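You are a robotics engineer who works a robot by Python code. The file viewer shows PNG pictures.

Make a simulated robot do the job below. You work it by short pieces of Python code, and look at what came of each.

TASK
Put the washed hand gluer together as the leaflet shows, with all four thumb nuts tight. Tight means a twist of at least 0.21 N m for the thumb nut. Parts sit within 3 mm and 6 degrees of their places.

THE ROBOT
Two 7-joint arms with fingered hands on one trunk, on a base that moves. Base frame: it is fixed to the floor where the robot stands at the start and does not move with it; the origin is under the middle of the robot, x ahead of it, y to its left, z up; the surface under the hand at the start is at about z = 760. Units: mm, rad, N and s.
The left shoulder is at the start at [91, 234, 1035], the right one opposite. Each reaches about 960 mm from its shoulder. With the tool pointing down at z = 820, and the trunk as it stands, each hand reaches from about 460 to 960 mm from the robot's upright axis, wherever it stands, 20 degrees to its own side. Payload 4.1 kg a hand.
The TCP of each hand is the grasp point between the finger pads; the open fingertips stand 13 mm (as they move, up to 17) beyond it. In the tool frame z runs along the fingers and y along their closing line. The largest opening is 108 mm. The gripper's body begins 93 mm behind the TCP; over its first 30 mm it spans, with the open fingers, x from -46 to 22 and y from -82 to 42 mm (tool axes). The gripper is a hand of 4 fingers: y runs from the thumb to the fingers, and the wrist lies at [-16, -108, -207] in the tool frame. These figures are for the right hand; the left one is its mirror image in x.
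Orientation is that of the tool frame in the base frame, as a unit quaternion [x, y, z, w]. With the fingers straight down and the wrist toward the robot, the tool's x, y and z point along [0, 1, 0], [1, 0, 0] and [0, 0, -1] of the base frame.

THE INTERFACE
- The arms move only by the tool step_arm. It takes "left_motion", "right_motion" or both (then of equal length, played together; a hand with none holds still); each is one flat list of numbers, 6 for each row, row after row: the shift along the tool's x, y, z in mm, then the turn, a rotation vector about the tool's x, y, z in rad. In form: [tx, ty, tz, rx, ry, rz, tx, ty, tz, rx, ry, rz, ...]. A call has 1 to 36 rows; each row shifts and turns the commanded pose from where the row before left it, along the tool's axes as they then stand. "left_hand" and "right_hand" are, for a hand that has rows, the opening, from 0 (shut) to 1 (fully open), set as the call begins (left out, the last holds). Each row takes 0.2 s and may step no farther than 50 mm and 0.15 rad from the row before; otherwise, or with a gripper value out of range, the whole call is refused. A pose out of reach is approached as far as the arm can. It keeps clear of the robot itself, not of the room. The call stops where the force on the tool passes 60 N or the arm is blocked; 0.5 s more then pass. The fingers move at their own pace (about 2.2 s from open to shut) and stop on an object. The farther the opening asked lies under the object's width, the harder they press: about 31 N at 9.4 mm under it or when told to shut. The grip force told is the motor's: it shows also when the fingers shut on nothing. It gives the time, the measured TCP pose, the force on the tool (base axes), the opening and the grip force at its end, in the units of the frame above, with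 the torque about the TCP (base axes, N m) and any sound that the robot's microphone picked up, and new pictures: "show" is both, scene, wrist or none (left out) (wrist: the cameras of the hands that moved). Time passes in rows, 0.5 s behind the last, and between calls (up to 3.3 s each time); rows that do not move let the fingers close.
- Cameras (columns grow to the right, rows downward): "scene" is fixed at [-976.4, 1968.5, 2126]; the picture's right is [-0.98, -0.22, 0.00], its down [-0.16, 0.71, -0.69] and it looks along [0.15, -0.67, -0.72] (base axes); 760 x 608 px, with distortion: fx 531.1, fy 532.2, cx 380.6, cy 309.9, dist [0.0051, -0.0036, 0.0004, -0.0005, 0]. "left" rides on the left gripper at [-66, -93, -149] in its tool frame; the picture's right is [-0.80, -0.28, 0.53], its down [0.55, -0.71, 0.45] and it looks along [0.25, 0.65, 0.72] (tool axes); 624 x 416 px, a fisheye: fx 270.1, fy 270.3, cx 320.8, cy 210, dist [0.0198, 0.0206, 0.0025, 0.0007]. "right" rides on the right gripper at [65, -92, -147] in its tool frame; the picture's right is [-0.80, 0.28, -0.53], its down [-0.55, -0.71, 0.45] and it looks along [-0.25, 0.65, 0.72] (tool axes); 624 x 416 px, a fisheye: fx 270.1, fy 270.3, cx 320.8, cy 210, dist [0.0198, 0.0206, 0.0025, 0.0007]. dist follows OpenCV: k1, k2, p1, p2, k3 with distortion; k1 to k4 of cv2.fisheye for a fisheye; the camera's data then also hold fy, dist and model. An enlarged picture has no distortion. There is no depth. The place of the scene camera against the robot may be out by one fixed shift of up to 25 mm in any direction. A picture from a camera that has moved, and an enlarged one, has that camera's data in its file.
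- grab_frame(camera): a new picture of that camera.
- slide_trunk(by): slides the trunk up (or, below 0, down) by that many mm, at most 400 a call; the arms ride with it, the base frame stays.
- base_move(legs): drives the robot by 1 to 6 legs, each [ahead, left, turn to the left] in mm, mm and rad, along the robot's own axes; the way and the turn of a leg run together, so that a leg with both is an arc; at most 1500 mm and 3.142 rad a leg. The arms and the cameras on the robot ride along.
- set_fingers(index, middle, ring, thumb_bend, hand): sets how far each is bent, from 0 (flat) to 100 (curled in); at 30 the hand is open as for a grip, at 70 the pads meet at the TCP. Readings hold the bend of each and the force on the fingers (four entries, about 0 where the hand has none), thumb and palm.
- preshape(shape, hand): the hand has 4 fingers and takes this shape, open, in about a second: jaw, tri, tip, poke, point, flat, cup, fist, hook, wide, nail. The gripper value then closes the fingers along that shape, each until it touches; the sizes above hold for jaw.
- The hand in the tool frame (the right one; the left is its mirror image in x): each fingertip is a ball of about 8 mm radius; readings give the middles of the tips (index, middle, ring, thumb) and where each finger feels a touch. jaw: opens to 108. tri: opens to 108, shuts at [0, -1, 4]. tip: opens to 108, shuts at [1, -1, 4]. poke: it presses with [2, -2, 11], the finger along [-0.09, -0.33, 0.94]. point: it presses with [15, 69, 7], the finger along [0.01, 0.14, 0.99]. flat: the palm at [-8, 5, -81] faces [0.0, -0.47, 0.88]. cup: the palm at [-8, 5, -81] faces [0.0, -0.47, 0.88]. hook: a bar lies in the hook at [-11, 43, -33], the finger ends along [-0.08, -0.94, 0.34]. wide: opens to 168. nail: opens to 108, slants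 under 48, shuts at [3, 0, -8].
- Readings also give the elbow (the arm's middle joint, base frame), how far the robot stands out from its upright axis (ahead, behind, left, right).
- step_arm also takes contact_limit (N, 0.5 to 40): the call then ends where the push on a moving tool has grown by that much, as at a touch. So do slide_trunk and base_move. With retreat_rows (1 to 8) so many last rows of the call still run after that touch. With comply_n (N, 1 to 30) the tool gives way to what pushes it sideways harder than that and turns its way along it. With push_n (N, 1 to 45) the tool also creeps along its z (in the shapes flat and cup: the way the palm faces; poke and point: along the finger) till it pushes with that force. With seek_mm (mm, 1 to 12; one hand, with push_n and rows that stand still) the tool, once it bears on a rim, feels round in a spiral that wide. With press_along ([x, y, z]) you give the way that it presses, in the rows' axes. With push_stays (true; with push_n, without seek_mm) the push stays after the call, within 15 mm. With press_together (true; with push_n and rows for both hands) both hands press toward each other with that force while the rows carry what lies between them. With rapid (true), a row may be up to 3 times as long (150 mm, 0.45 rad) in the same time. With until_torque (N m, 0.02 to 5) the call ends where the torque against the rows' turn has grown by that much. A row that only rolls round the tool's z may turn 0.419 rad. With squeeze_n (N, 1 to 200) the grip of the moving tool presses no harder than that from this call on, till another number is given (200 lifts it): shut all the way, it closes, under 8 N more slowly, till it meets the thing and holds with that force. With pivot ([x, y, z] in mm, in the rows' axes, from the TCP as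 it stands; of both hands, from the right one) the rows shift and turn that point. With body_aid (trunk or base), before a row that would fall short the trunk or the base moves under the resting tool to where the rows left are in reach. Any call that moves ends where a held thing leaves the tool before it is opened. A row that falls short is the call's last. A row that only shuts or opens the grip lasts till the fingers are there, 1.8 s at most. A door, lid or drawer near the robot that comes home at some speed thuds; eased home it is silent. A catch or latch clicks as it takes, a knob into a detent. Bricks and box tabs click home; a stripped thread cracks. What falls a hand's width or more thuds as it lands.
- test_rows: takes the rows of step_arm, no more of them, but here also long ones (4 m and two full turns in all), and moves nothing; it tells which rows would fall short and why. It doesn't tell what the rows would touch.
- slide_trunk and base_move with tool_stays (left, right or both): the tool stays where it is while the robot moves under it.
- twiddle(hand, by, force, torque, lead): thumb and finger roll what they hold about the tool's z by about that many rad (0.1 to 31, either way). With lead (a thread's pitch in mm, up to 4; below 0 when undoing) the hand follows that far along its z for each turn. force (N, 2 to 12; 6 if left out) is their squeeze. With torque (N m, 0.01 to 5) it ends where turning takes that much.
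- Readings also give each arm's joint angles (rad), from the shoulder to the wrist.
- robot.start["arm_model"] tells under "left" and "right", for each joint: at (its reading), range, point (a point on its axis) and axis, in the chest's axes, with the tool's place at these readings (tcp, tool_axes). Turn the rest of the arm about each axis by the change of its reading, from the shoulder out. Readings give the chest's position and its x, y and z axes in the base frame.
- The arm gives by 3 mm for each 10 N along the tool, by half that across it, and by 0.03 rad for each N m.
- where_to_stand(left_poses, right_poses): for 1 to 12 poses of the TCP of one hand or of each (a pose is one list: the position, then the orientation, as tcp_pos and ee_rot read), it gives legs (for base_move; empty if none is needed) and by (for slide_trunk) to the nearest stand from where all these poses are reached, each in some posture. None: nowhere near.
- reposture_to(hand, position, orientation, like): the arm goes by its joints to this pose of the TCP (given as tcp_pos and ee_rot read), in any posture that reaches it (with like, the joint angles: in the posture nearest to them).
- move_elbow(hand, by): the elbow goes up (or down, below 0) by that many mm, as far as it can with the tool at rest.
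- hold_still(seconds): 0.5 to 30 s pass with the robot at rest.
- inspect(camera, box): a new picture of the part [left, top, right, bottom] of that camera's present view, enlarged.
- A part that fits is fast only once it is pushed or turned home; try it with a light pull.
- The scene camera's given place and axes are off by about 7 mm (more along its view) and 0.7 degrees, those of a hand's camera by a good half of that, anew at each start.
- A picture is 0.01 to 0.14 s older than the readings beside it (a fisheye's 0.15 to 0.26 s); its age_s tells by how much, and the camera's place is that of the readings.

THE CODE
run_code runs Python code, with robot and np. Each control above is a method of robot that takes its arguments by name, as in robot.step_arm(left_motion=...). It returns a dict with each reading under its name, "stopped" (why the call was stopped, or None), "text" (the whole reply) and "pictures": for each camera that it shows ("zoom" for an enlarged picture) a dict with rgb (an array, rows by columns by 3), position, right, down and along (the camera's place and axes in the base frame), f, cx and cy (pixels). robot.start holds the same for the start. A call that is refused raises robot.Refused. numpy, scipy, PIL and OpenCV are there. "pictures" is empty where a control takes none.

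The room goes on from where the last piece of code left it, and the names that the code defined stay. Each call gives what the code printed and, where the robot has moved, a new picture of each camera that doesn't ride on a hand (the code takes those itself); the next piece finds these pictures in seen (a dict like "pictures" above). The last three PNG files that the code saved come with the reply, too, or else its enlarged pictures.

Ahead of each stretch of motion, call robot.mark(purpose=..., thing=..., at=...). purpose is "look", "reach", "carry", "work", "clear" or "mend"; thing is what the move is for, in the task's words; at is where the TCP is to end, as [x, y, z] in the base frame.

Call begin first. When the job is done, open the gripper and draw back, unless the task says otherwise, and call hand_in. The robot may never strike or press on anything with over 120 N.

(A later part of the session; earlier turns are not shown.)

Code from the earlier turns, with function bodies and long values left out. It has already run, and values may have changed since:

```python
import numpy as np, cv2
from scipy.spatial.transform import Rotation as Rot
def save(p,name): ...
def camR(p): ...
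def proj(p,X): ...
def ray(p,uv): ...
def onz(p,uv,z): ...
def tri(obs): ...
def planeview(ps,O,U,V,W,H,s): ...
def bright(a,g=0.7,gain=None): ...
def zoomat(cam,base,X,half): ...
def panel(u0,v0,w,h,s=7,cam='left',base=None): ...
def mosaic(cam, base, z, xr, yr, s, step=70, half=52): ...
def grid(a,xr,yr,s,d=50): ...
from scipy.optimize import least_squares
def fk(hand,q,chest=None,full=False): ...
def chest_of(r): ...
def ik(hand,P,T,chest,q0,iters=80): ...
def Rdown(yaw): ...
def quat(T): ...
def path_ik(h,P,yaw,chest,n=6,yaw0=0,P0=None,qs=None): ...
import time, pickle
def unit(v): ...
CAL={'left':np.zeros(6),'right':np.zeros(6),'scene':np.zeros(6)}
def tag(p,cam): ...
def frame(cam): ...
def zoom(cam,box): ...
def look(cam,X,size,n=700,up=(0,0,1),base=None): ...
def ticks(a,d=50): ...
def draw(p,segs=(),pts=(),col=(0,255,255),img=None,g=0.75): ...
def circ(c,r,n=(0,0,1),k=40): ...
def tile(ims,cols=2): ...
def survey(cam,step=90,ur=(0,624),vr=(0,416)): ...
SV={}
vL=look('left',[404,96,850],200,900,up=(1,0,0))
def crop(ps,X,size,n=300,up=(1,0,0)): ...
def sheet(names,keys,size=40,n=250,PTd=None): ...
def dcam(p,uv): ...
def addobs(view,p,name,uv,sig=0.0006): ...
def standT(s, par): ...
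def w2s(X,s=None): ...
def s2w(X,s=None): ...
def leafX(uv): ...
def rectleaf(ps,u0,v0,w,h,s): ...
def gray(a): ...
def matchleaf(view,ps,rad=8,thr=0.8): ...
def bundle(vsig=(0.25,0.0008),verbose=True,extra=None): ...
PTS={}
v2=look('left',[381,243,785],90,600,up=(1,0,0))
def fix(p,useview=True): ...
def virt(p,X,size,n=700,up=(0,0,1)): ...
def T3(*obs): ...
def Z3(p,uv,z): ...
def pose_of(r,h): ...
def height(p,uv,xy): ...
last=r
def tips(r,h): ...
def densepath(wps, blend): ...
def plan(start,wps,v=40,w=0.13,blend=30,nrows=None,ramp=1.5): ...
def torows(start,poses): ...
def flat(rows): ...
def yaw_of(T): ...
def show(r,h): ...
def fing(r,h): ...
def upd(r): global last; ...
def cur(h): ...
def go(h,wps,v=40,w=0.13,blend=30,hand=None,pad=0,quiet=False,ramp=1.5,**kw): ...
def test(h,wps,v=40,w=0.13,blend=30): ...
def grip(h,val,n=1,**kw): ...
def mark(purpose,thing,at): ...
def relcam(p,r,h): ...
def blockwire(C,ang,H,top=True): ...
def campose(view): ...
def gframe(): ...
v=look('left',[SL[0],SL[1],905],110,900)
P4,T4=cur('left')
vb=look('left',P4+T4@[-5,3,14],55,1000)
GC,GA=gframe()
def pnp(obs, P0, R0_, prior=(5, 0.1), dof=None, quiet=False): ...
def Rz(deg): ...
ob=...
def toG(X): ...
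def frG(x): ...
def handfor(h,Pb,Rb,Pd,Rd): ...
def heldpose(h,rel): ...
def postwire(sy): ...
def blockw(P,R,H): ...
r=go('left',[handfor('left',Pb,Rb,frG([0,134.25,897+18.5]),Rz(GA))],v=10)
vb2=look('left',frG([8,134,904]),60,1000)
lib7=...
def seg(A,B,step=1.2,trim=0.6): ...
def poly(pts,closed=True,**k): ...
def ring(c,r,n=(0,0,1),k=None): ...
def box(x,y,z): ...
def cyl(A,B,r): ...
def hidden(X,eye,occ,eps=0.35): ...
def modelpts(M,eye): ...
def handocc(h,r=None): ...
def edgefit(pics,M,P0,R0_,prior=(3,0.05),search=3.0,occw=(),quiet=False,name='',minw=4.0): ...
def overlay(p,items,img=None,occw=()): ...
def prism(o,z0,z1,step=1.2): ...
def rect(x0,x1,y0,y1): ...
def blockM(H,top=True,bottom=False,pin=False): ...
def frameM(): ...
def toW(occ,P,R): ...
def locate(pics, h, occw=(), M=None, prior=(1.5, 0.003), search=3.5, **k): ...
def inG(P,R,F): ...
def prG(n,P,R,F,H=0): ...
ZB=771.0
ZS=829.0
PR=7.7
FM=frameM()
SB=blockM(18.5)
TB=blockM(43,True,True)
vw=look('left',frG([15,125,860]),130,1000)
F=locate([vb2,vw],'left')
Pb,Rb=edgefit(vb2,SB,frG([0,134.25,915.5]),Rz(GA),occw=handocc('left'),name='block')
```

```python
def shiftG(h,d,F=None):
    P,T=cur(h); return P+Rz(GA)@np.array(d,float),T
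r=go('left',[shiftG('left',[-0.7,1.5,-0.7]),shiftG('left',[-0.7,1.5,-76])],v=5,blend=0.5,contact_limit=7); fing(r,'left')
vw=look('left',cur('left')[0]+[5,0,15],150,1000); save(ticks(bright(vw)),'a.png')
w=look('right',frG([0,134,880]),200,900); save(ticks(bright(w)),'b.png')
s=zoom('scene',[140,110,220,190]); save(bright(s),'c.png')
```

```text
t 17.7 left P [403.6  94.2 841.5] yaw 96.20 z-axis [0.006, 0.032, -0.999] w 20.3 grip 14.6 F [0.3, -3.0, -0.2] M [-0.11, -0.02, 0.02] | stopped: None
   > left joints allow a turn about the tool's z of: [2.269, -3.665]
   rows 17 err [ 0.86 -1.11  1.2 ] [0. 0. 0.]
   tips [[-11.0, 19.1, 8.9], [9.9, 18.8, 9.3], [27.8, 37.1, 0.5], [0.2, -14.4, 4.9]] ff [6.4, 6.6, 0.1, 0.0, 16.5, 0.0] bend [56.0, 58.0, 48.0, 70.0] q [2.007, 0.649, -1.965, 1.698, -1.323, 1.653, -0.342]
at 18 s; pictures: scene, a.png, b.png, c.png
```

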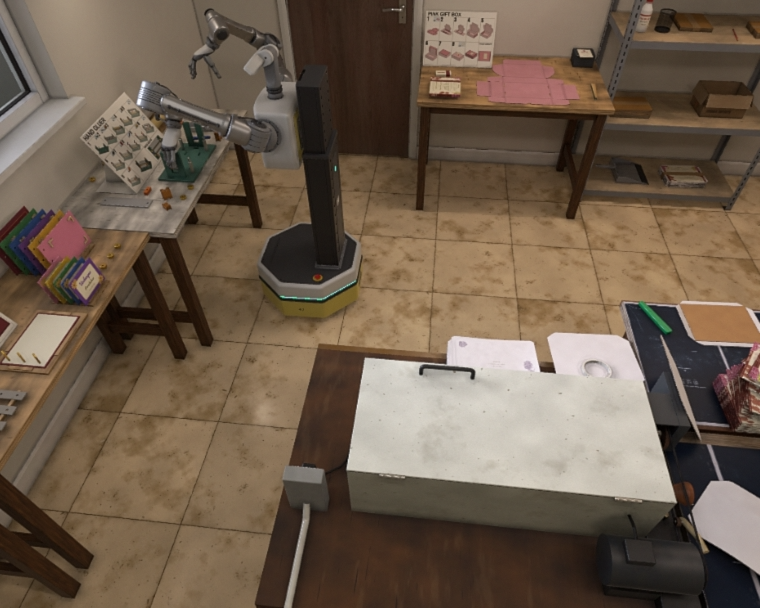

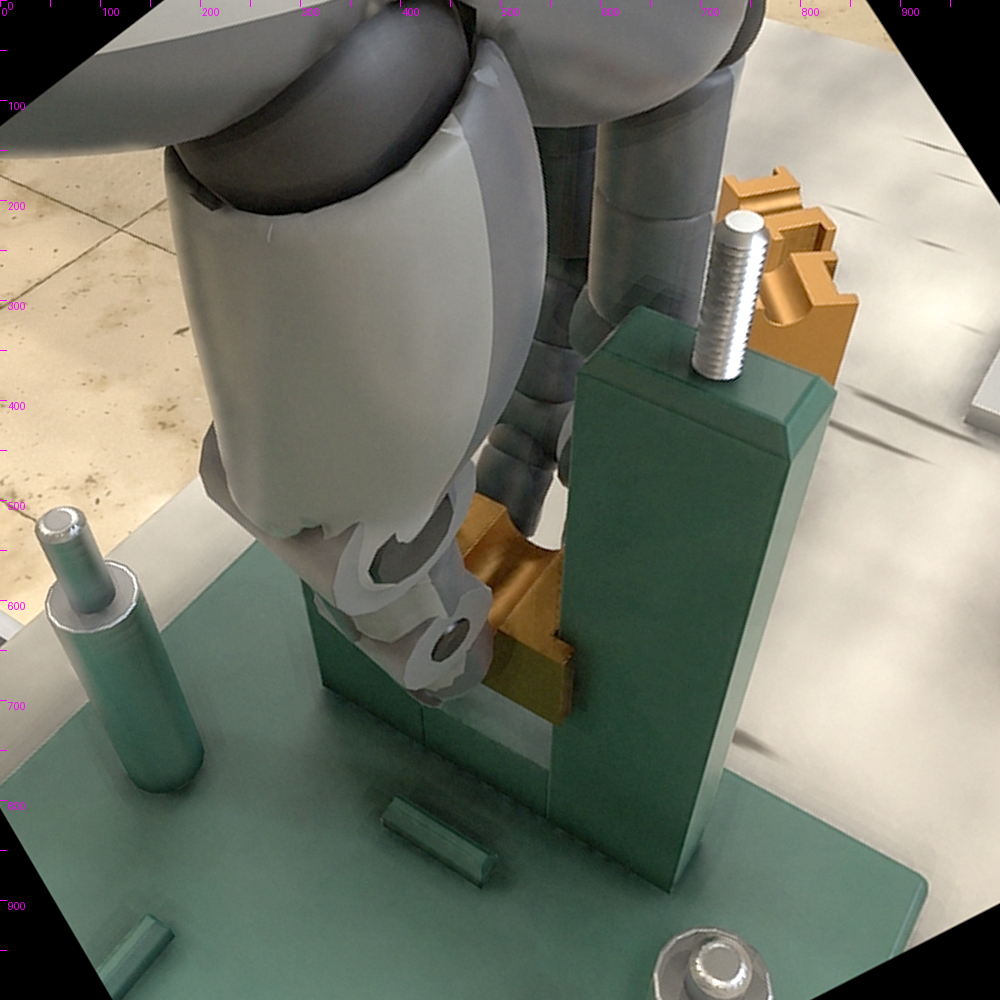

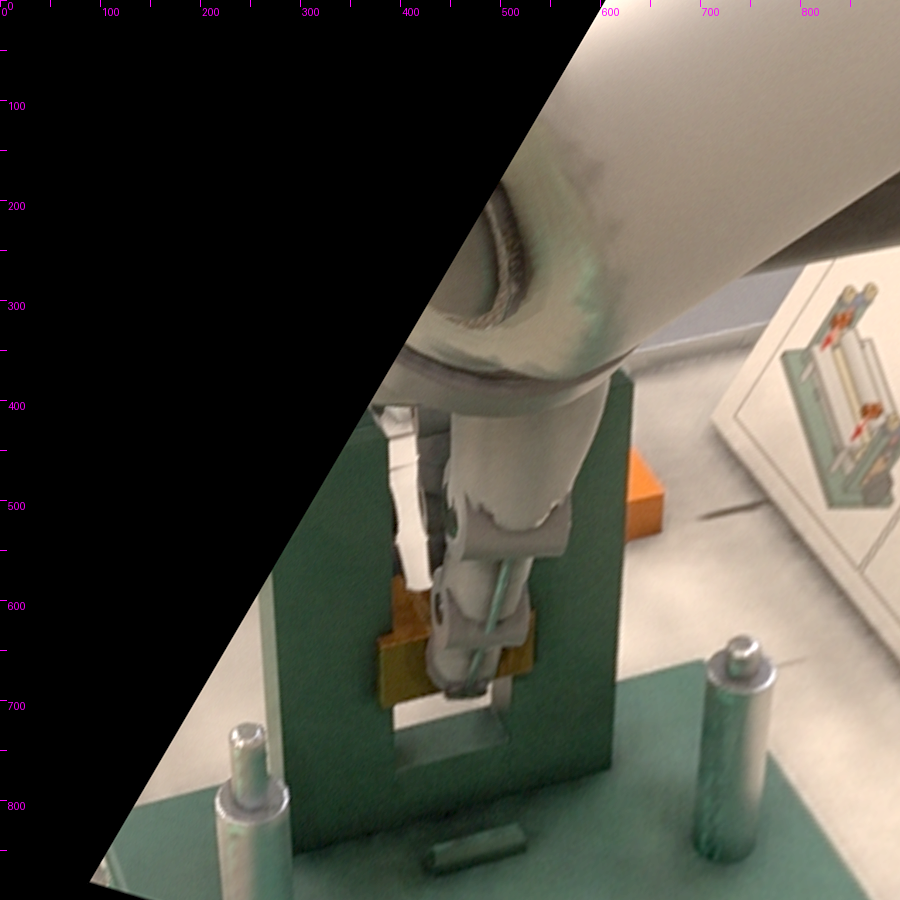

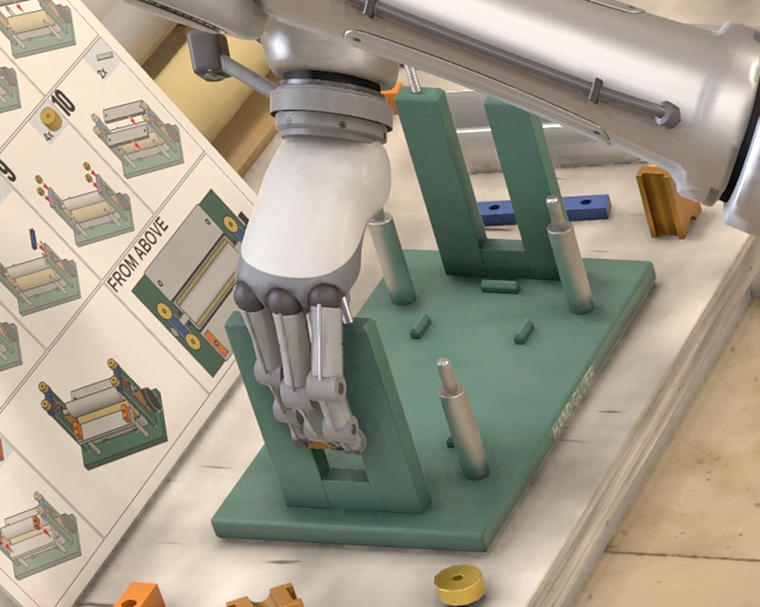

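```python
mark('clear','lower bearing block',cur('left')[0])
r=upd(robot.set_fingers(index=50,middle=50,thumb_bend=50,hand='left')); show(r,'left'); fing(r,'left')
vw=look('left',frG([0,134,815]),90,800)
F=locate([vw],'left',search=3)
Pb,Rb=edgefit(vw,SB,F[0]+F[1]@[0,134.25,810.1],F[1],occw=handocc('left'),name='block',prior=(1,0.02),search=0); prG('block',Pb,Rb,F,18.5)
save(overlay(vw,[(FM,)+F,(SB,Pb,Rb)],occw=handocc('left')),'a.png')
ZT=757.2
ims=[]
for X in ([338,312,772],[381,240,785]):
    for k in ('L2','L4'):
        ims.append(crop(SV[k],X,85,500,up=(0,0,1)))
save(tile([ticks(bright(i)) for i in ims]),'b.png')
```

```text
t 19.6 left P [403.7  95.2 840.5] yaw 96.20 z-axis [0.006, 0.034, -0.999] w 55.7 grip 0.0 F [0.6, 0.1, -0.8] M [-0.01, 0.01, -0.02] | stopped: None
   tips [[-9.4, 35.2, 3.5], [9.9, 34.1, 3.3], [27.8, 37.1, 0.5], [3.0, -35.5, 3.6]] ff [0.0, 0.0, 0.0, 0.1, 0.0, 0.0] bend [50.0, 50.0, 48.0, 50.0] q [2.007, 0.649, -1.967, 1.7, -1.325, 1.655, -0.34]
frame shift [ 2.42  2.54 -6.23] sd [0.15 0.23 0.58] turn deg [-0.13  0.03 -0.13] sd [0.15 0.11 0.14] inl 130/245
block shift [0.11 0.5  0.27] sd [0.25 0.3  0.62] turn deg [-0.84 -0.38 -0.33] sd [0.65 0.68 0.3 ] inl 111/457
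block in G [  0.17 134.74 810.37] foot [  0.26 134.45 791.87] rotvec deg [-0.88 -0.29 -0.33]
at 20 s; pictures: scene, a.png, b.png
```

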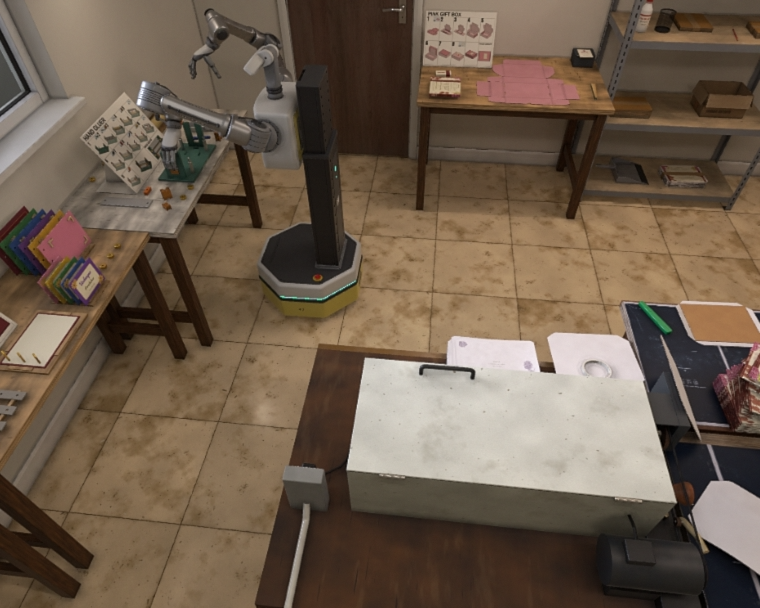

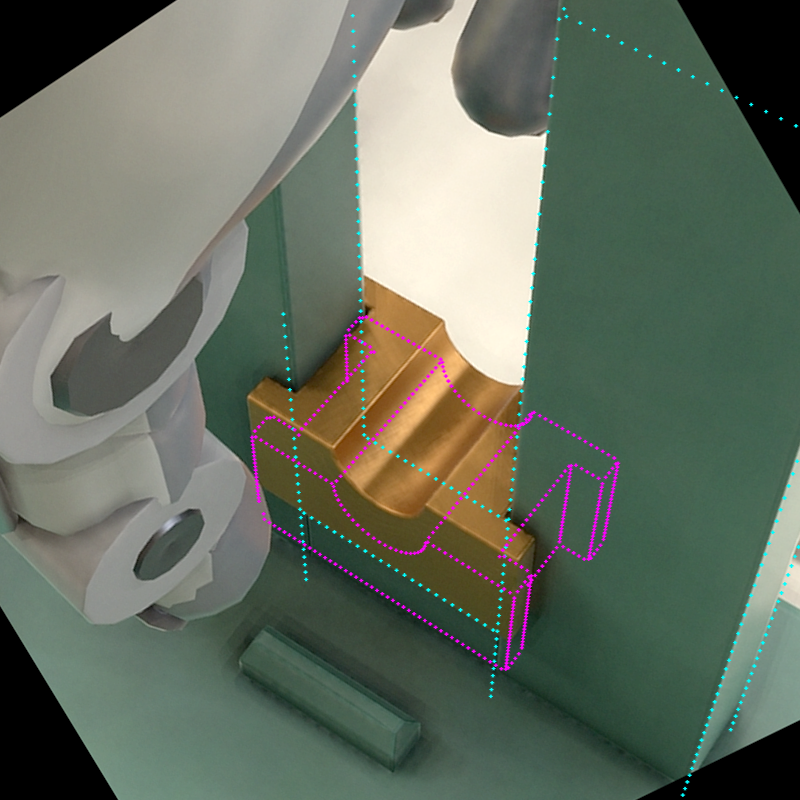

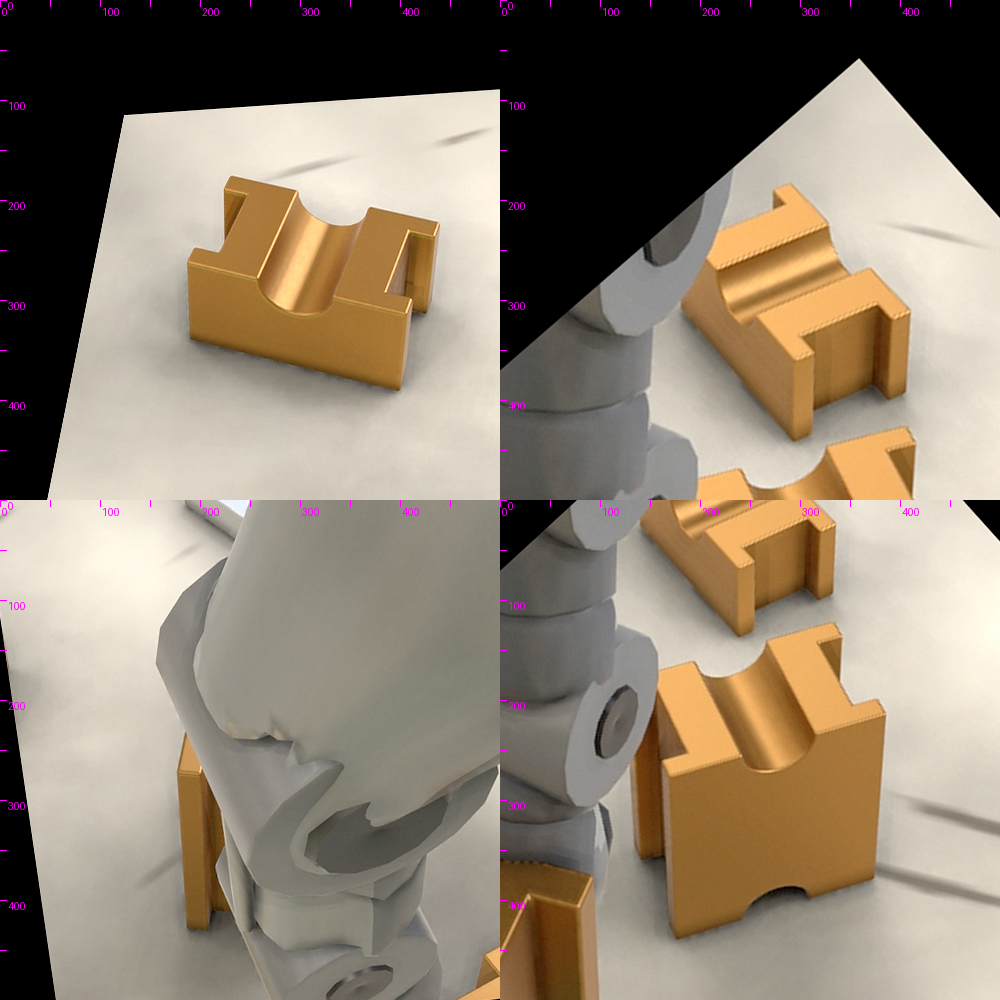

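```python
vw2=look('left',frG([20,115,860]),150,1000)
F=locate([vw2,vw],'left',search=2.5)
Pb,Rb=edgefit(vw,SB,F[0]+F[1]@[0,134.25,810.1],F[1],occw=handocc('left')+toW(FM['occ'][:1],*F),name='block',prior=(1,0.02),search=0); prG('block',Pb,Rb,F,18.5)
save(overlay(vw,[(FM,)+F,(SB,Pb,Rb)],occw=handocc('left')),'a.png')
c=[Z3(ims[0],uv,775.7) for uv in [(230,176),(440,223),(407,312),(188,264)]]; c=np.array(c); d=c[1]-c[0]+c[2]-c[3]
S2,RS2=edgefit(ims[:2],SB,c.mean(0),Rz(np.degrees(np.arctan2(d[1],d[0]))),prior=(3,0.03),search=1.5,name='short2'); print(S2,np.degrees(np.arctan2(RS2[1,0],RS2[0,0])))
c=np.array([Z3(ims[3],uv,800.2) for uv in [(174,273),(385,214),(335,123)]]); d=c[1]-c[0]
TL,RTL=edgefit([ims[3],v2],TB,(c[0]+c[2])/2,Rz(np.degrees(np.arctan2(d[1],d[0]))),prior=(3,0.03),search=1.5,name='tall'); print(TL,np.degrees(np.arctan2(RTL[1,0],RTL[0,0])))
save(tile([overlay(ims[0],[(SB,S2,RS2)]),overlay(ims[3],[(TB,TL,RTL)])]),'b.png')
```

```text
frame shift [ 2.94  0.25 -1.34] sd [0.07 0.16 0.27] turn deg [-0.03 -0.14  0.07] sd [0.1  0.06 0.08] inl 279/796
block shift [-1.16  0.25  0.42] sd [0.31 0.33 0.73] turn deg [-0.22 -0.8  -0.27] sd [0.55 0.75 0.41] inl 89/298
block in G [ -1.13 134.63 810.52] foot [ -0.88 134.53 792.03] rotvec deg [-0.3  -0.77 -0.27]
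short2 shift [-0.12  0.18 -0.42] sd [0.03 0.08 0.09] turn deg [-0.46  0.64 -0.43] sd [0.22 0.19 0.14] inl 436/906
[347.95 307.54 775.28] -33.099065288557945
tall shift [-0.09 -1.14  0.95] sd [0.03 0.05 0.07] turn deg [-0.06  0.12  0.46] sd [0.1  0.07 0.08] inl 793/1312
[382.46 238.16 801.15] 44.38829244870778
at 20 s; pictures: a.png, b.png
```

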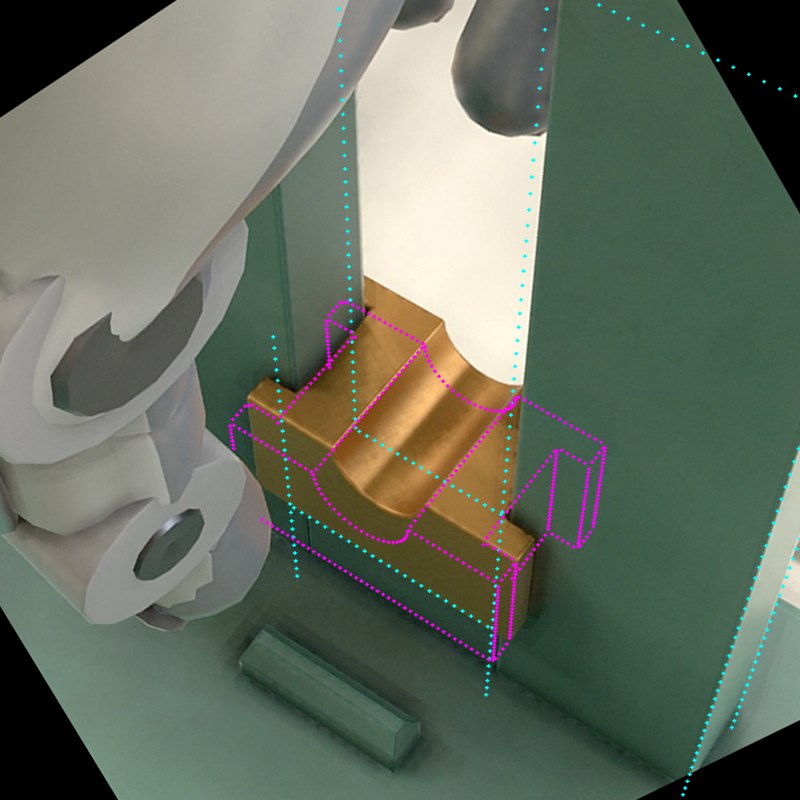

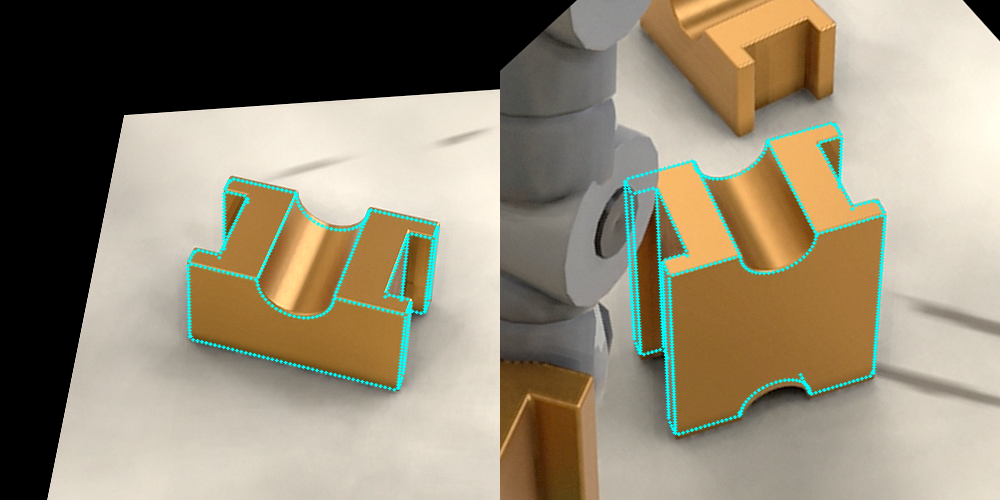

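```python
lib7=lib7.replace("g=np.arange(-search,search+0.01,0.2); cand=np.array([a*ex+b*ey for a in g for b in g])","g=np.arange(-search,search+0.01,0.25); gd=np.arange(-depth,depth+0.01,1.0); cand=np.array([a*ex+b*ey+c*d for c in gd for a in g for b in g])")
lib7=lib7.replace("score=cv2.GaussianBlur(score.reshape(len(g),len(g)),(0,0),1.0).ravel()","score=np.concatenate([cv2.GaussianBlur(s_,(0,0),0.8).ravel() for s_ in score.reshape(len(gd),len(g),len(g))])")
lib7=lib7.replace("name='',minw=4.0):","name='',minw=4.0,depth=0):").replace("prior=(1.5,0.003),search=3.5,**k):","prior=(1.5,0.004),search=4.5,depth=3,**k):").replace("name='frame',**k)","name='frame',depth=depth,**k)")
open('lib7.py','w').write(lib7); exec(lib7)
t0=time.time(); F=locate([vw2,vw],'left'); print(time.time()-t0)
Pb,Rb=edgefit(vw,SB,F[0]+F[1]@[0,134.25,810.1],F[1],occw=handocc('left')+toW(FM['occ'][:1],*F),name='block',prior=(1,0.02),search=1); prG('block',Pb,Rb,F,18.5)
save(overlay(vw2,[(FM,)+F,(SB,Pb,Rb)],occw=handocc('left')),'a.png')
print(relcam(vw2,last,'left')[0])
```

```text
frame shift [ 1.82  3.49 -0.96] sd [0.06 0.1  0.2 ] turn deg [ 0.08 -0.14  0.09] sd [0.11 0.06 0.07] inl 449/774
4.498721122741699
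block shift [ 0.17 -0.32  2.14] sd [0.24 0.25 0.55] turn deg [-0.35 -0.49 -0.85] sd [0.28 0.44 0.24] inl 207/314
block in G [  0.14 133.91 812.24] foot [  0.28 133.78 793.74] rotvec deg [-0.4  -0.45 -0.85]
[ -67.04  -93.23 -148.06]
at 20 s; pictures: a.png
```

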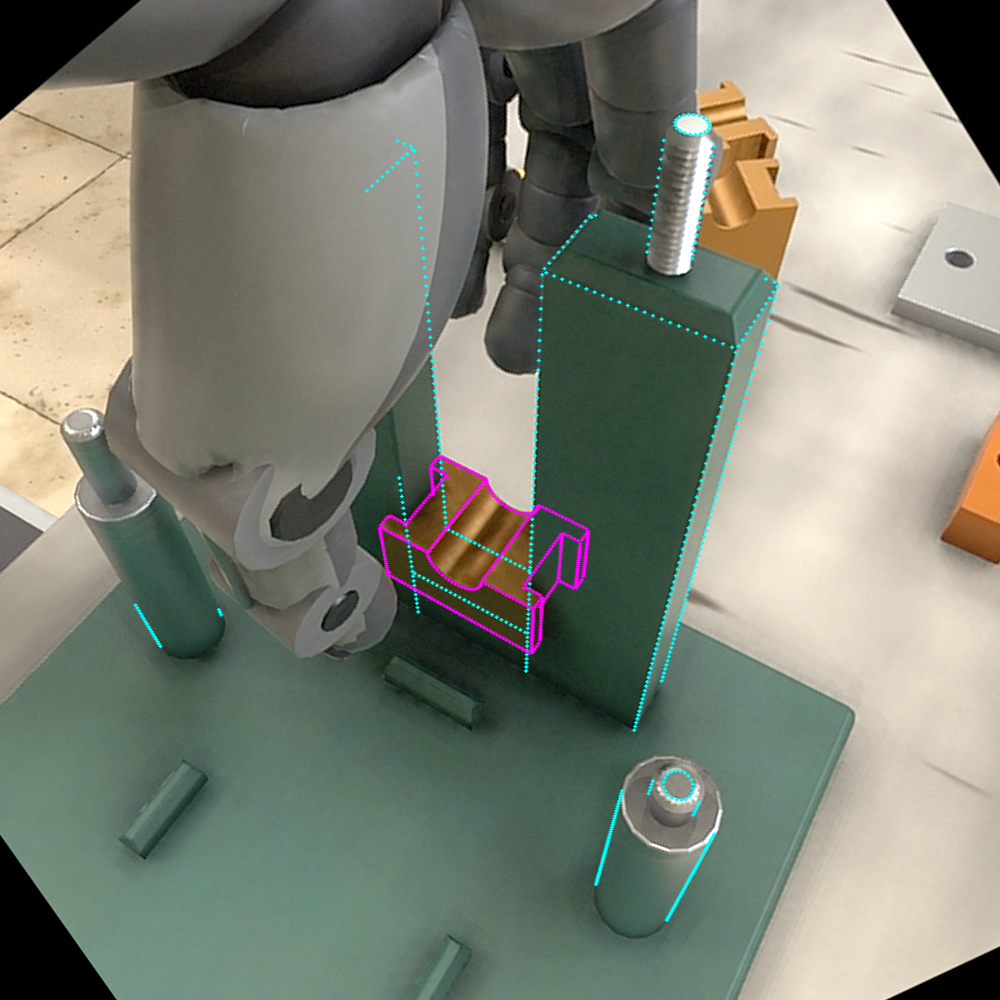

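```python
def samezoom(h,old):
    return None
a=crop(SV['R1'],PTS['sRB'],40,400); b=look('right',PTS['sRB'],40,400,up=(1,0,0))
print(a['pos0'],b['pos0'])
a2=crop(SV['R1'],PTS['pLB'],40,400); b2=look('right',PTS['pLB'],40,400,up=(1,0,0))
a3=crop(SV['R1'],[600,-252,775],40,400); b3=look('right',[600,-252,775],40,400,up=(1,0,0))
save(tile([ticks(bright(i)) for i in (a,a2,a3,b,b2,b3)],3),'a.png')
SV['L5']=survey('left',ur=(400,624),vr=(0,300),step=80)
print(matchleaf('L5',SV['L5'],rad=8))
for nm in ('sLB','pLB','pLF'):
    X=F[0]+F[1]@toG(PTS[nm]); addobs('L5',vw2,nm,proj(fix(vw2),X)[0],0.001)
bundle(vsig=(1.0,0.002))
```

```text
[ 308.7 -302.8 1185.9] [ 308.2 -303.1 1186.3]
13
cal L [ 2.36 -1.2   6.68 -0.68  0.48 -2.78] sd [1.34 1.24 1.62 1.94 1.81 2.45]
cal R [ 1.81 -1.03 -6.64  7.6   0.24  4.35] sd [2.05 1.87 1.94 2.34 2.15 2.61]
stand 0 [-1.86 -1.29  0.37]
  L0 63 med 0.04 max 0.29 [ 0.55  0.78  0.61 -1.55  1.07  1.46]
  L1 66 med 0.04 max 0.35 [ 0.73  0.55 -0.64  0.38 -0.43 -0.51]
  R0 66 med 0.03 max 1.14 [ 0.16 -0.06  0.29 -0.21 -0.84  0.06]
  R1 68 med 0.05 max 0.45 [ 0.04 -0.05 -1.03  1.42  0.87  0.64]
  L2 36 med 0.03 max 0.28 [-0.03  0.28  0.63  0.59  0.46  0.95]
  L3 18 med 0.04 max 1.03 [-0.27 -0.88  0.93  0.13  1.03 -0.7 ]
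  L4 25 med 0.03 max 0.09 [ 0.04 -2.09  0.34  1.08 -2.25 -4.01]
  L5 16 med 0.04 max 0.09 [-0.75  1.23 -1.13 -0.73  0.2   2.35]
  sLB [435.08 100.22 915.84] [0.61 0.61 2.33] res [0.1 0.1 0.2 0.  0.  0. ]
  sLF [376.1   93.6  915.92] [0.66 0.63 2.33] res [0.2 0.1 0. ]
  sRB [ 464.77 -166.56  915.82] [1.16 1.41 2.36] res [0.1 0.3 0.2]
  sRF [ 405.84 -173.04  917.41] [1.2  1.52 2.75] res [0. 0.]
  pLB [468.12  64.82 838.06] [0.68 0.69 2.49] res [0.2 1.1 0.4 0.2 0.  0.1]
  pLF [351.61  51.89 849.84] [0.74 0.73 2.44] res [0.2 0.1 0.5 0.1 0.  0.1]
  pRB [ 489.54 -124.88  837.05] [1.08 1.28 2.48] res [0.3 0.3 0.2 0.4 0.3]
  pRF [ 372.99 -137.07  849.55] [1.1  1.31 2.47] res [0.1 0.  0.1]
  b1_0 [392.31 190.63 776.44] [0.7  0.72 2.64] res [0.  0.  0.2 0.2]
  b1_1 [387.62 153.53 776.75] [0.68 0.67 2.63] res [0.1 0.1 0.1 0. ]
  b1_2 [365.47 156.22 776.64] [0.71 0.68 2.64] res [0.  0.  0.1 0.1]
  b1_3 [369.99 193.42 776.37] [0.73 0.76 2.75] res [0.1 0.1]
at 20 s; pictures: a.png
```

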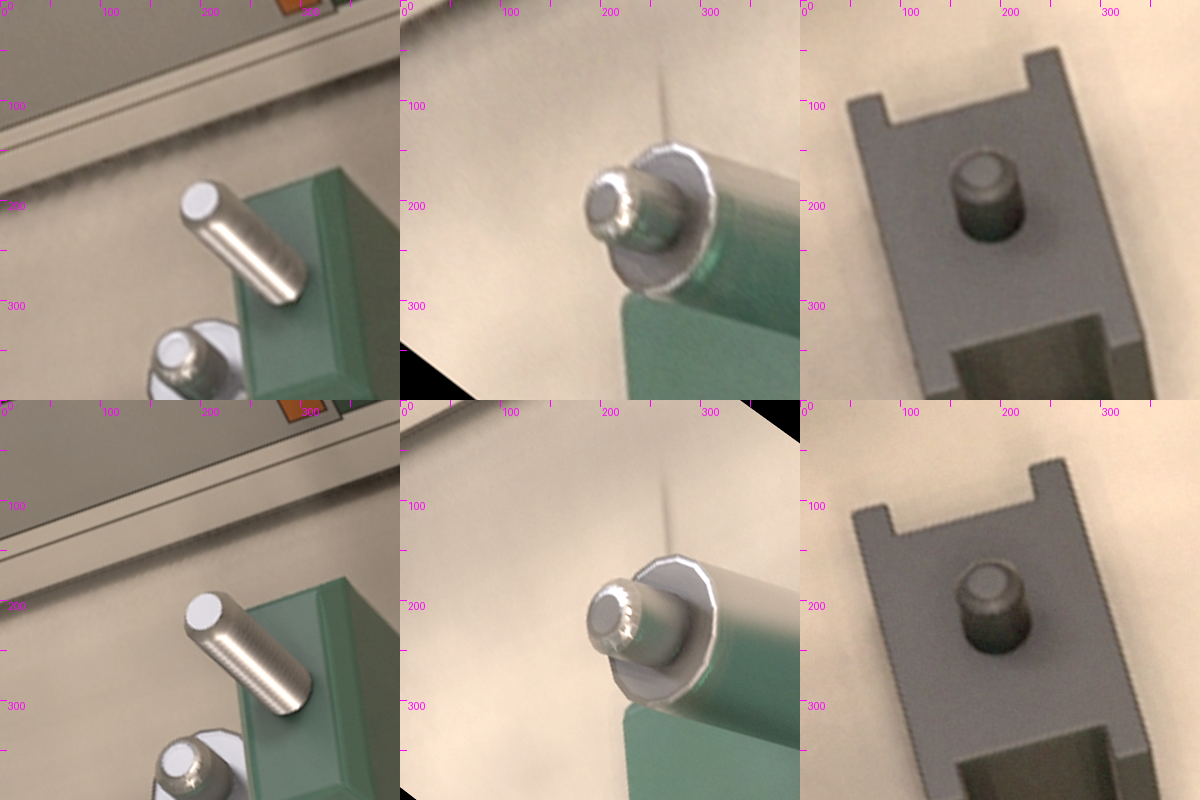

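```python
GC,GA=gframe(); print(GC,GA)
S2,RS2=edgefit(ims[:2],SB,S2+[0,1,0.5],RS2,prior=(3,0.03),search=2,name='short2'); a2=np.degrees(np.arctan2(RS2[1,0],RS2[0,0])); print(S2,a2)
P0,T0=cur('left')
tgt=np.array([S2[0],S2[1],777.5]); Tg=Rdown(a2+90)
mark('reach','second lower bearing block',tgt)
wps=[(np.array([P0[0],P0[1],955]),Rdown(GA+90)),(np.array([tgt[0]+8,tgt[1]-30,935]),Rdown(a2+100)),(tgt+[0,0,70],Tg),(tgt,Tg)]
test('left',wps)
r=go('left',wps,blend=[22,60,30]); fing(r,'left')
def toolrel(h,Pb,Rb):
    P,T=cur(h); return T.T@(Pb-P),T.T@Rb
def camtool(p):
    # the tool's pose as this picture's camera data imply it (free of the readings' noise against the picture)
    h=p['cam']; Tc=Rot.from_rotvec(CT[h][1]).as_matrix(); q=fix(p); R=camR(q).T
    if 'Rv' in p: R=R@p['Rv'].T
    T=R@(Tc@Rot.from_rotvec(CAL[h][3:]).as_matrix()).T
    return q['position']-T@(CT[h][0]+Tc@CAL[h][:3]),T
CT={'left':(np.array([-66.05,-92.5,-148.6]),np.array([-0.599,-0.838,-2.467])),'right':(np.array([65.3,-91.5,-146.7]),np.array([-0.597,0.8396,2.467]))}
v=look('left',S2-[0,0,8],80,800)
Pb,Rb=edgefit(v,SB,S2,RS2,occw=handocc('left'),name='block',prior=(2,0.01),search=4)
P,T=camtool(v); print('block in tool',T.T@(Pb-P),Rot.from_matrix(T.T@Rb).as_euler('xyz',degrees=True)); print(relcam(v,last,'left')[0])
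save(overlay(v,[(SB,Pb,Rb)],occw=handocc('left')),'a.png')
```

```text
[420.45 -36.45 916.25] 6.356921090768296
short2 shift [-0.33  0.13  0.77] sd [0.03 0.08 0.09] turn deg [-0.02 -0.19 -0.05] sd [0.23 0.2  0.14] inl 437/906
[347.63 308.67 776.55] -33.148495060859496
every row is in reach
left fingertips at the last pose, as now bent (base frame): [[375.0, 333.0, 775.0], [358.0, 343.0, 775.0], [345.0, 355.0, 779.0], [326.0, 281.0, 776.0]]
t 22.8 left P [346.1 309.5 778.8] yaw 57.01 z-axis [0.004, 0.007, -1.0] w 55.8 grip 0.1 F [0.2, -0.2, 0.0] M [0.01, -0.01, 0.02] | stopped: None
   > left joints allow a turn about the tool's z of: [1.222, -4.712]
   rows 13 err [-1.53  0.83  1.3 ] [ 7.1 -4.2  2.7]
   tips [[-9.4, 35.2, 3.5], [9.9, 34.1, 3.3], [27.8, 37.1, 0.5], [3.0, -35.5, 3.6]] ff [0.1, 0.0, 0.0, 0.0, 0.0, 0.0] bend [50.0, 50.0, 48.0, 50.0] q [1.897, 1.326, -2.091, 2.201, -2.046, 1.339, -0.941]
block shift [0.27 0.67 0.47] sd [0.04 0.22 0.32] turn deg [-0.02 -0.16 -0.01] sd [0.28 0.24 0.15] inl 279/382
block in tool [-1.69  0.94  1.92] [ 179.05   -0.02 -179.81]
[ -65.79  -92.3  -148.99]
at 23 s; pictures: scene, a.png
```

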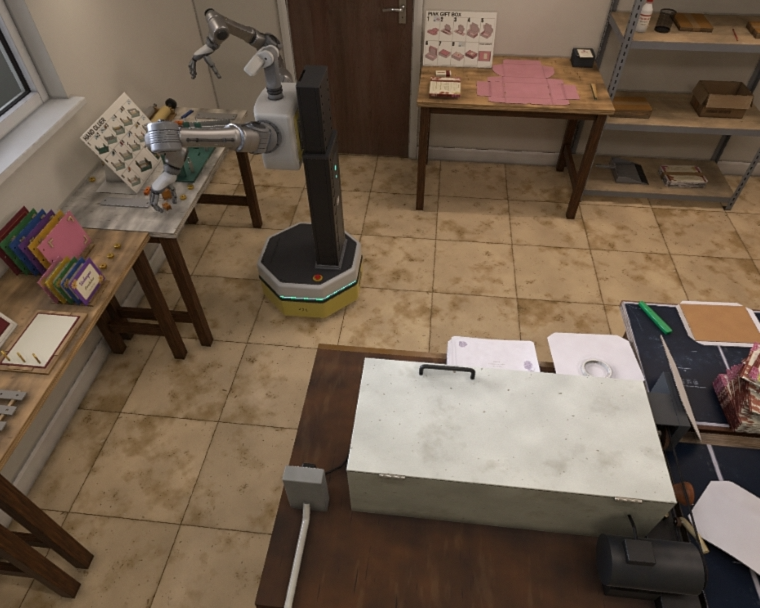

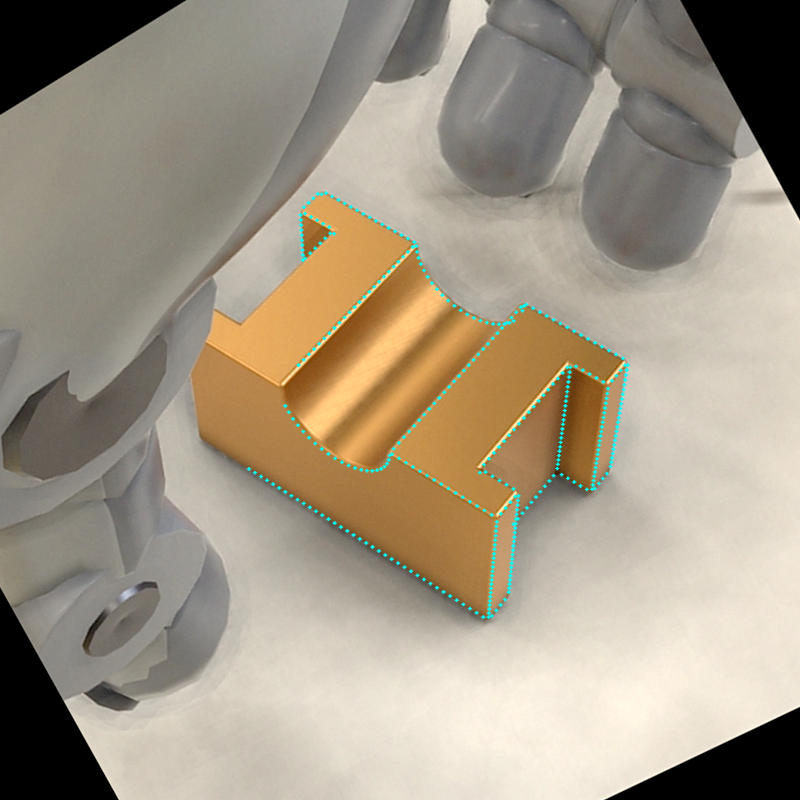

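```python
r=upd(robot.set_fingers(index=70,middle=70,thumb_bend=70,hand='left')); show(r,'left'); fing(r,'left')
t1=[look('right',[565,-335,780],100,600,up=(1,0,0)),look('right',[380,-400,780],100,600,up=(1,0,0))]
t0_=[crop(SV['R0'],[565,-335,780],100,600),crop(SV['R0'],[380,-400,780],100,600)]
save(tile([ticks(bright(i)) for i in t1+t0_]),'a.png')
rb=[crop(SV[k],frG([0,y,773]),110,600) for k,y in (('L0',85),('L1',85),('R0',-85),('R1',-85))]
save(tile([ticks(bright(i)) for i in rb]),'b.png')
```

```text
t 24.1 left P [346.9 310.2 780.9] yaw 57.01 z-axis [0.004, 0.005, -1.0] w 19.9 grip 12.7 F [0.3, 1.8, 3.8] M [-0.01, 0.0, 0.0] | stopped: None
   tips [[-10.7, 20.2, 6.9], [9.1, 19.3, 7.9], [27.8, 37.1, 0.5], [0.4, -13.7, 4.9]] ff [6.4, 7.0, 0.1, 0.1, 11.9, 0.0] bend [57.0, 59.0, 48.0, 70.0] q [1.901, 1.328, -2.091, 2.199, -2.044, 1.34, -0.944]
at 24 s; pictures: scene, a.png, b.png
```

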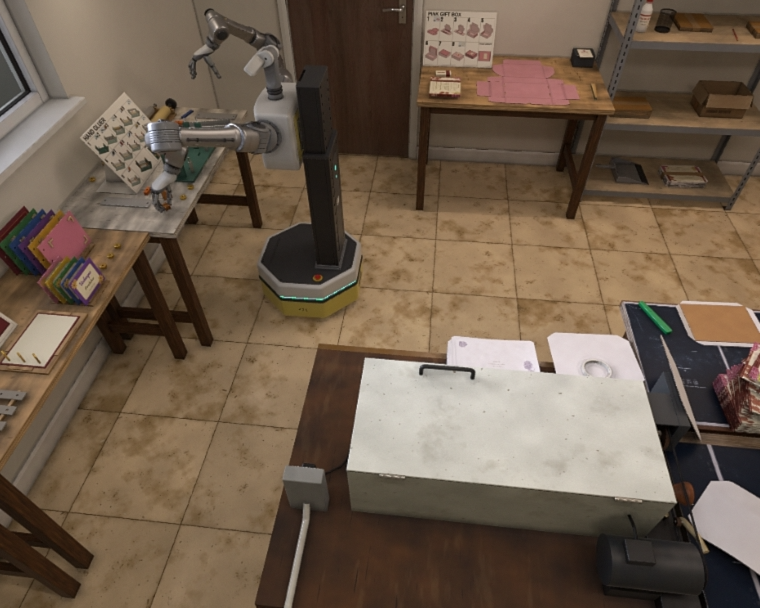

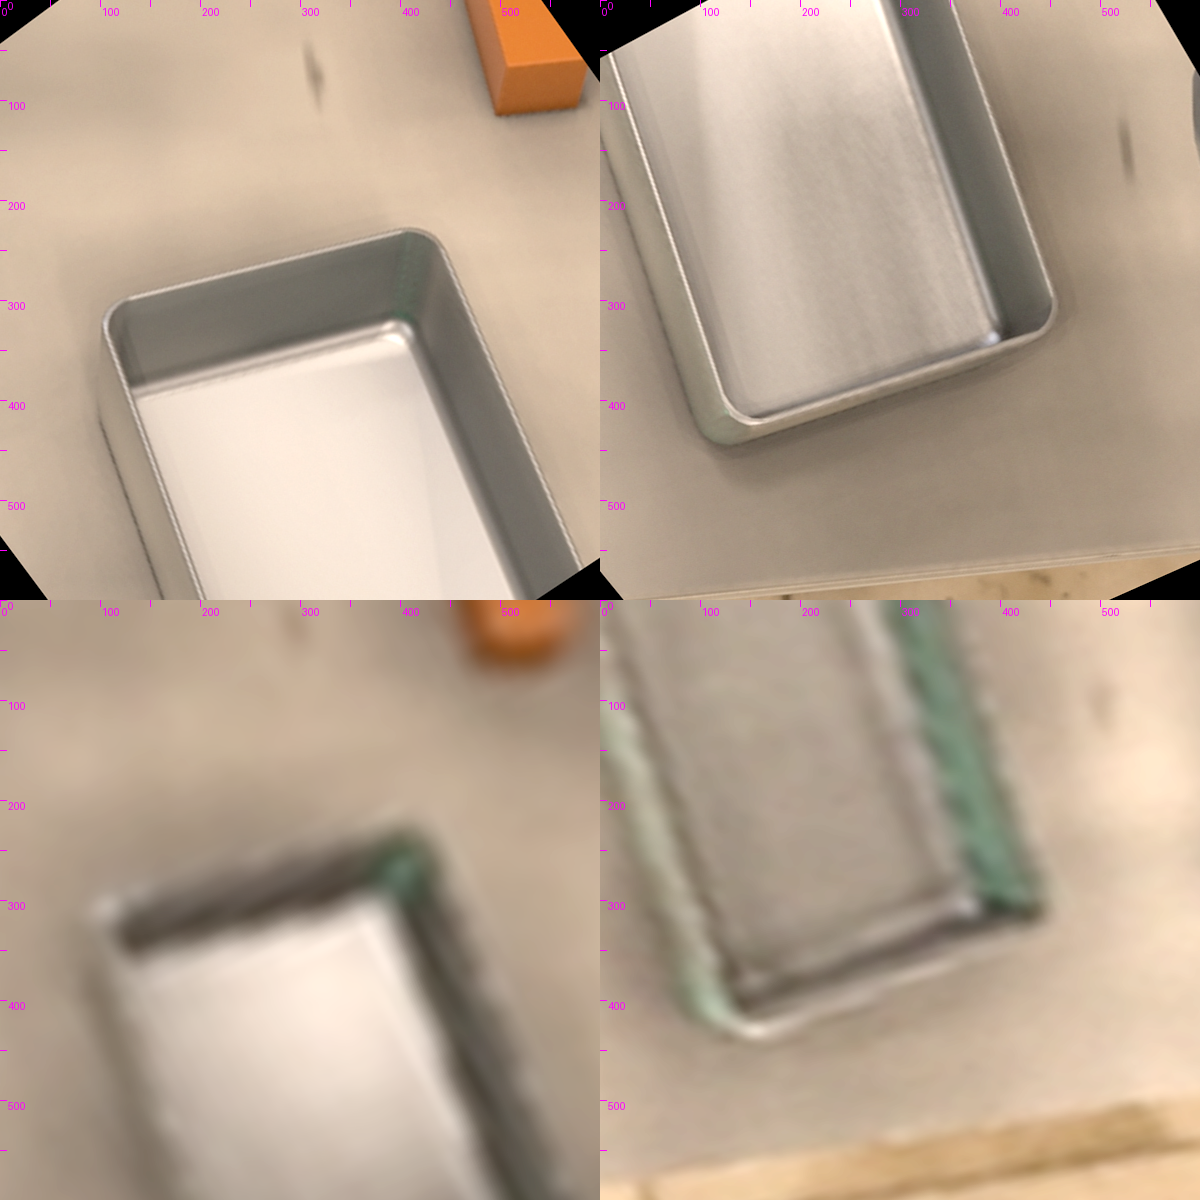

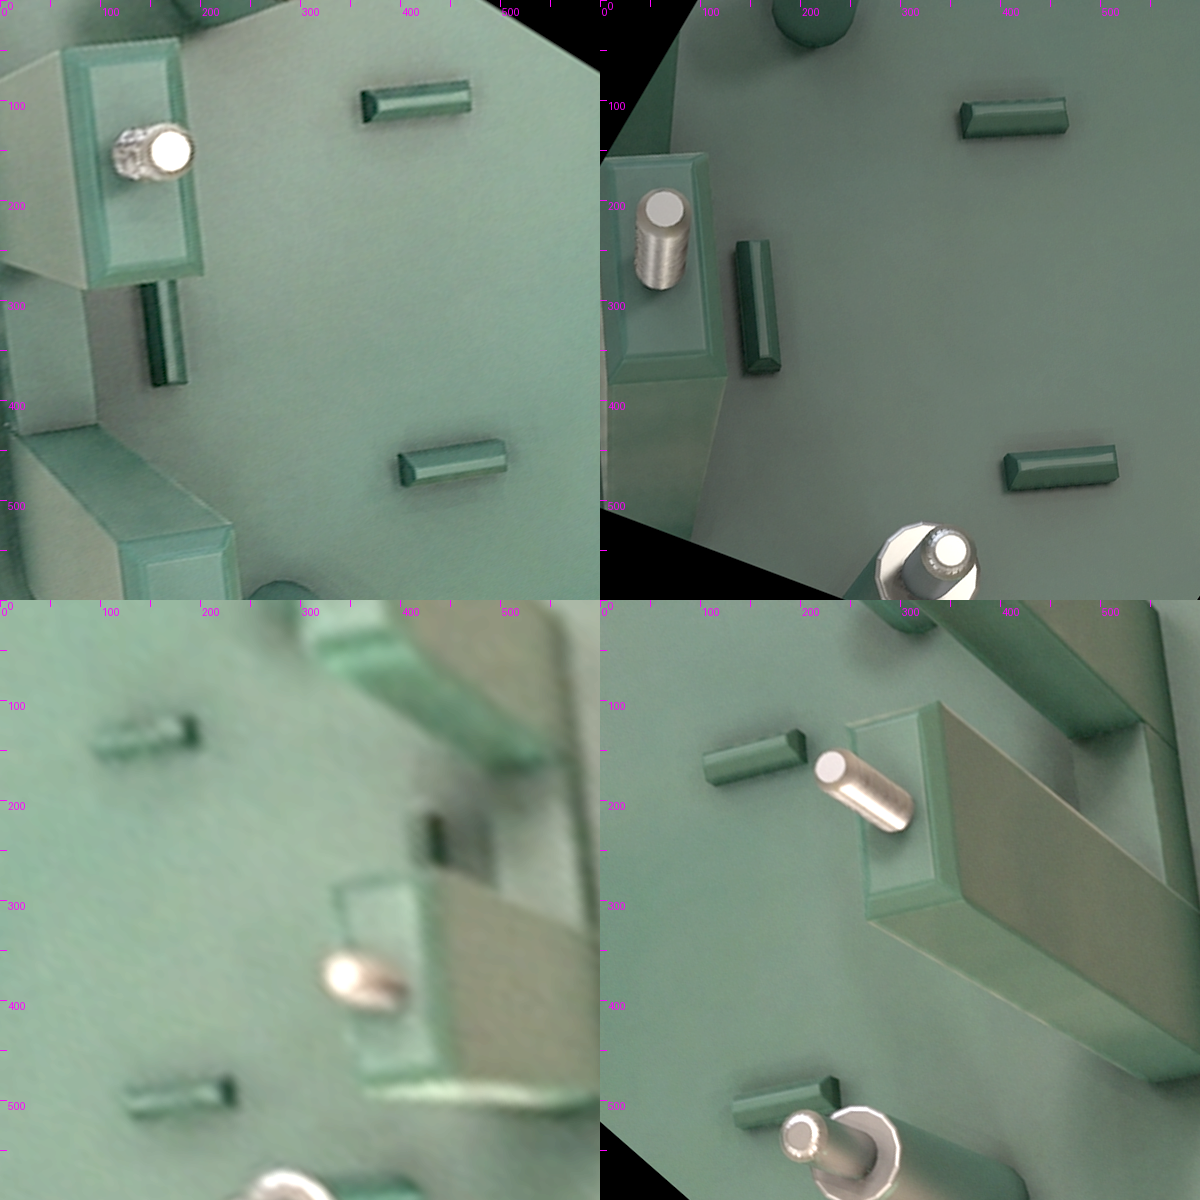

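```python
ZT=758.1
def lineZ(p,a,b,z): A=Z3(p,a,z);B=Z3(p,b,z); return A,unit(B-A)
A,d=lineZ(t1[1],(3,150),(95,415),ZT); nrm=np.cross(d,[0,0,1])
for uv in [(10,55),(65,230),(120,402)]:
    p=fix(t1[1]); rr=ray(p,uv); X=p['position']+rr*((A-p['position'])@nrm)/(rr@nrm); print('rim',X)
A,d=lineZ(t1[0],(101,420),(160,595),ZT); nrm=np.cross(d,[0,0,1])
for uv in [(108,350),(200,595)]:
    p=fix(t1[0]); rr=ray(p,uv); X=p['position']+rr*((A-p['position'])@nrm)/(rr@nrm); print('rim',X)
for z in (782,):
    l1=Z3(t1[0],(108,350),z); l2=Z3(t1[1],(120,402),z); r1_=Z3(t1[0],(450,258),z); r2=Z3(t1[1],(455,288),z); f1=Z3(t1[0],(260,264),z); n1=Z3(t1[1],(290,382),z)
    ax=unit(l1-l2+r1_-r2); sd=np.cross([0,0,1],ax); print('W',(l1-r1_)@sd,(l2-r2)@sd,'L',(f1-n1)@ax,'ang',np.degrees(np.arctan2(ax[1],ax[0])))
    TC=ax*((f1+n1)@ax/2)+sd*((l1+l2+r1_+r2)@sd/4)+[0,0,z]; print(TC)
for uv in [(362,139),(467,133),(361,104),(465,97),(405,457),(516,445),(407,492),(518,480),(170,240),(181,370),(136,241),(145,376)]:
    print(uv,toG(Z3(rb[1],uv,771.5)))
print(toG(Z3(vw2,(853,712),771.5)))
```

```text
rim [ 416.2  -349.6   790.17]
rim [ 388.84 -359.6   785.67]
rim [ 361.62 -369.56  781.94]
rim [ 551.24 -303.41  784.09]
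rim [ 504.75 -318.89  790.03]
W 60.434534760968816 60.62355801660247 L 216.1917123165722 ang 19.13272591577309
[ 468.69 -364.48  782.  ]
(362, 139) [ 31.37  69.34 771.5 ]
(467, 133) [ 31.46  48.79 771.5 ]
(361, 104) [ 38.49  68.67 771.5 ]
(465, 97) [ 38.86  48.18 771.5 ]
(405, 457) [-30.43  68.85 771.5 ]
(516, 445) [-29.87  47.96 771.5 ]
(407, 492) [-36.85  69.3  771.5 ]
(518, 480) [-36.35  48.52 771.5 ]
(170, 240) [ 13.57 107.59 771.5 ]
(181, 370) [-11.22 107.87 771.5 ]
(136, 241) [ 13.77 113.84 771.5 ]
(145, 376) [-11.85 114.45 771.5 ]
[ 83.07 158.   771.5 ]
at 24 s; pictures: none, as the robot has not moved
```

```python
aT=19.13; Tg=Rdown(aT-90); tgt=np.array([468.9,-364.5,780.0])+Tg@[6,0,0]
mark('reach','tray',tgt)
wps=[(tgt+[0,0,90],Tg),(tgt,Tg)]
test('right',wps)
r=go('right',wps,blend=45,hand=0.82); fing(r,'right')
R2=frame('right'); save(bright(R2),'a.png'); print(relcam(R2,last,'right')[0])
t2=[look('right',[560,-335,775],100,600),look('right',[470,-365,775],110,600)]
save(tile([ticks(bright(i)) for i in t2]),'b.png')
```

```text
every row is in reach
right fingertips at the last pose, as now bent (base frame): [[503.0, -417.0, 776.0], [485.0, -424.0, 776.0], [468.0, -430.0, 780.0], [447.0, -307.0, 778.0]]
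t 28.1 right P [ 474.9 -362.3  782.7] yaw -70.66 z-axis [-0.003, 0.004, -1.0] w 86.9 grip 0.0 F [0.9, -1.0, -0.2] M [-0.01, -0.03, -0.01] | stopped: None
   > right joints allow a turn about the tool's z of: [4.189, -1.745]
   rows 15 err [0.33 0.23 2.7 ] [3.6 2.6 3.6]
   tips [[9.1, 52.3, 3.9], [-10.4, 51.4, 4.0], [-28.8, 52.9, -0.7], [-6.0, -51.8, 3.1]] ff [0.0, 0.0, 0.0, 0.0, 0.0, 0.0] bend [38.0, 38.0, 37.0, 38.0] q [1.489, 1.201, -1.532, 1.899, -1.923, 1.761, -0.801]
[  64.42  -92.3  -145.89]
at 28 s; pictures: scene, a.png, b.png
```

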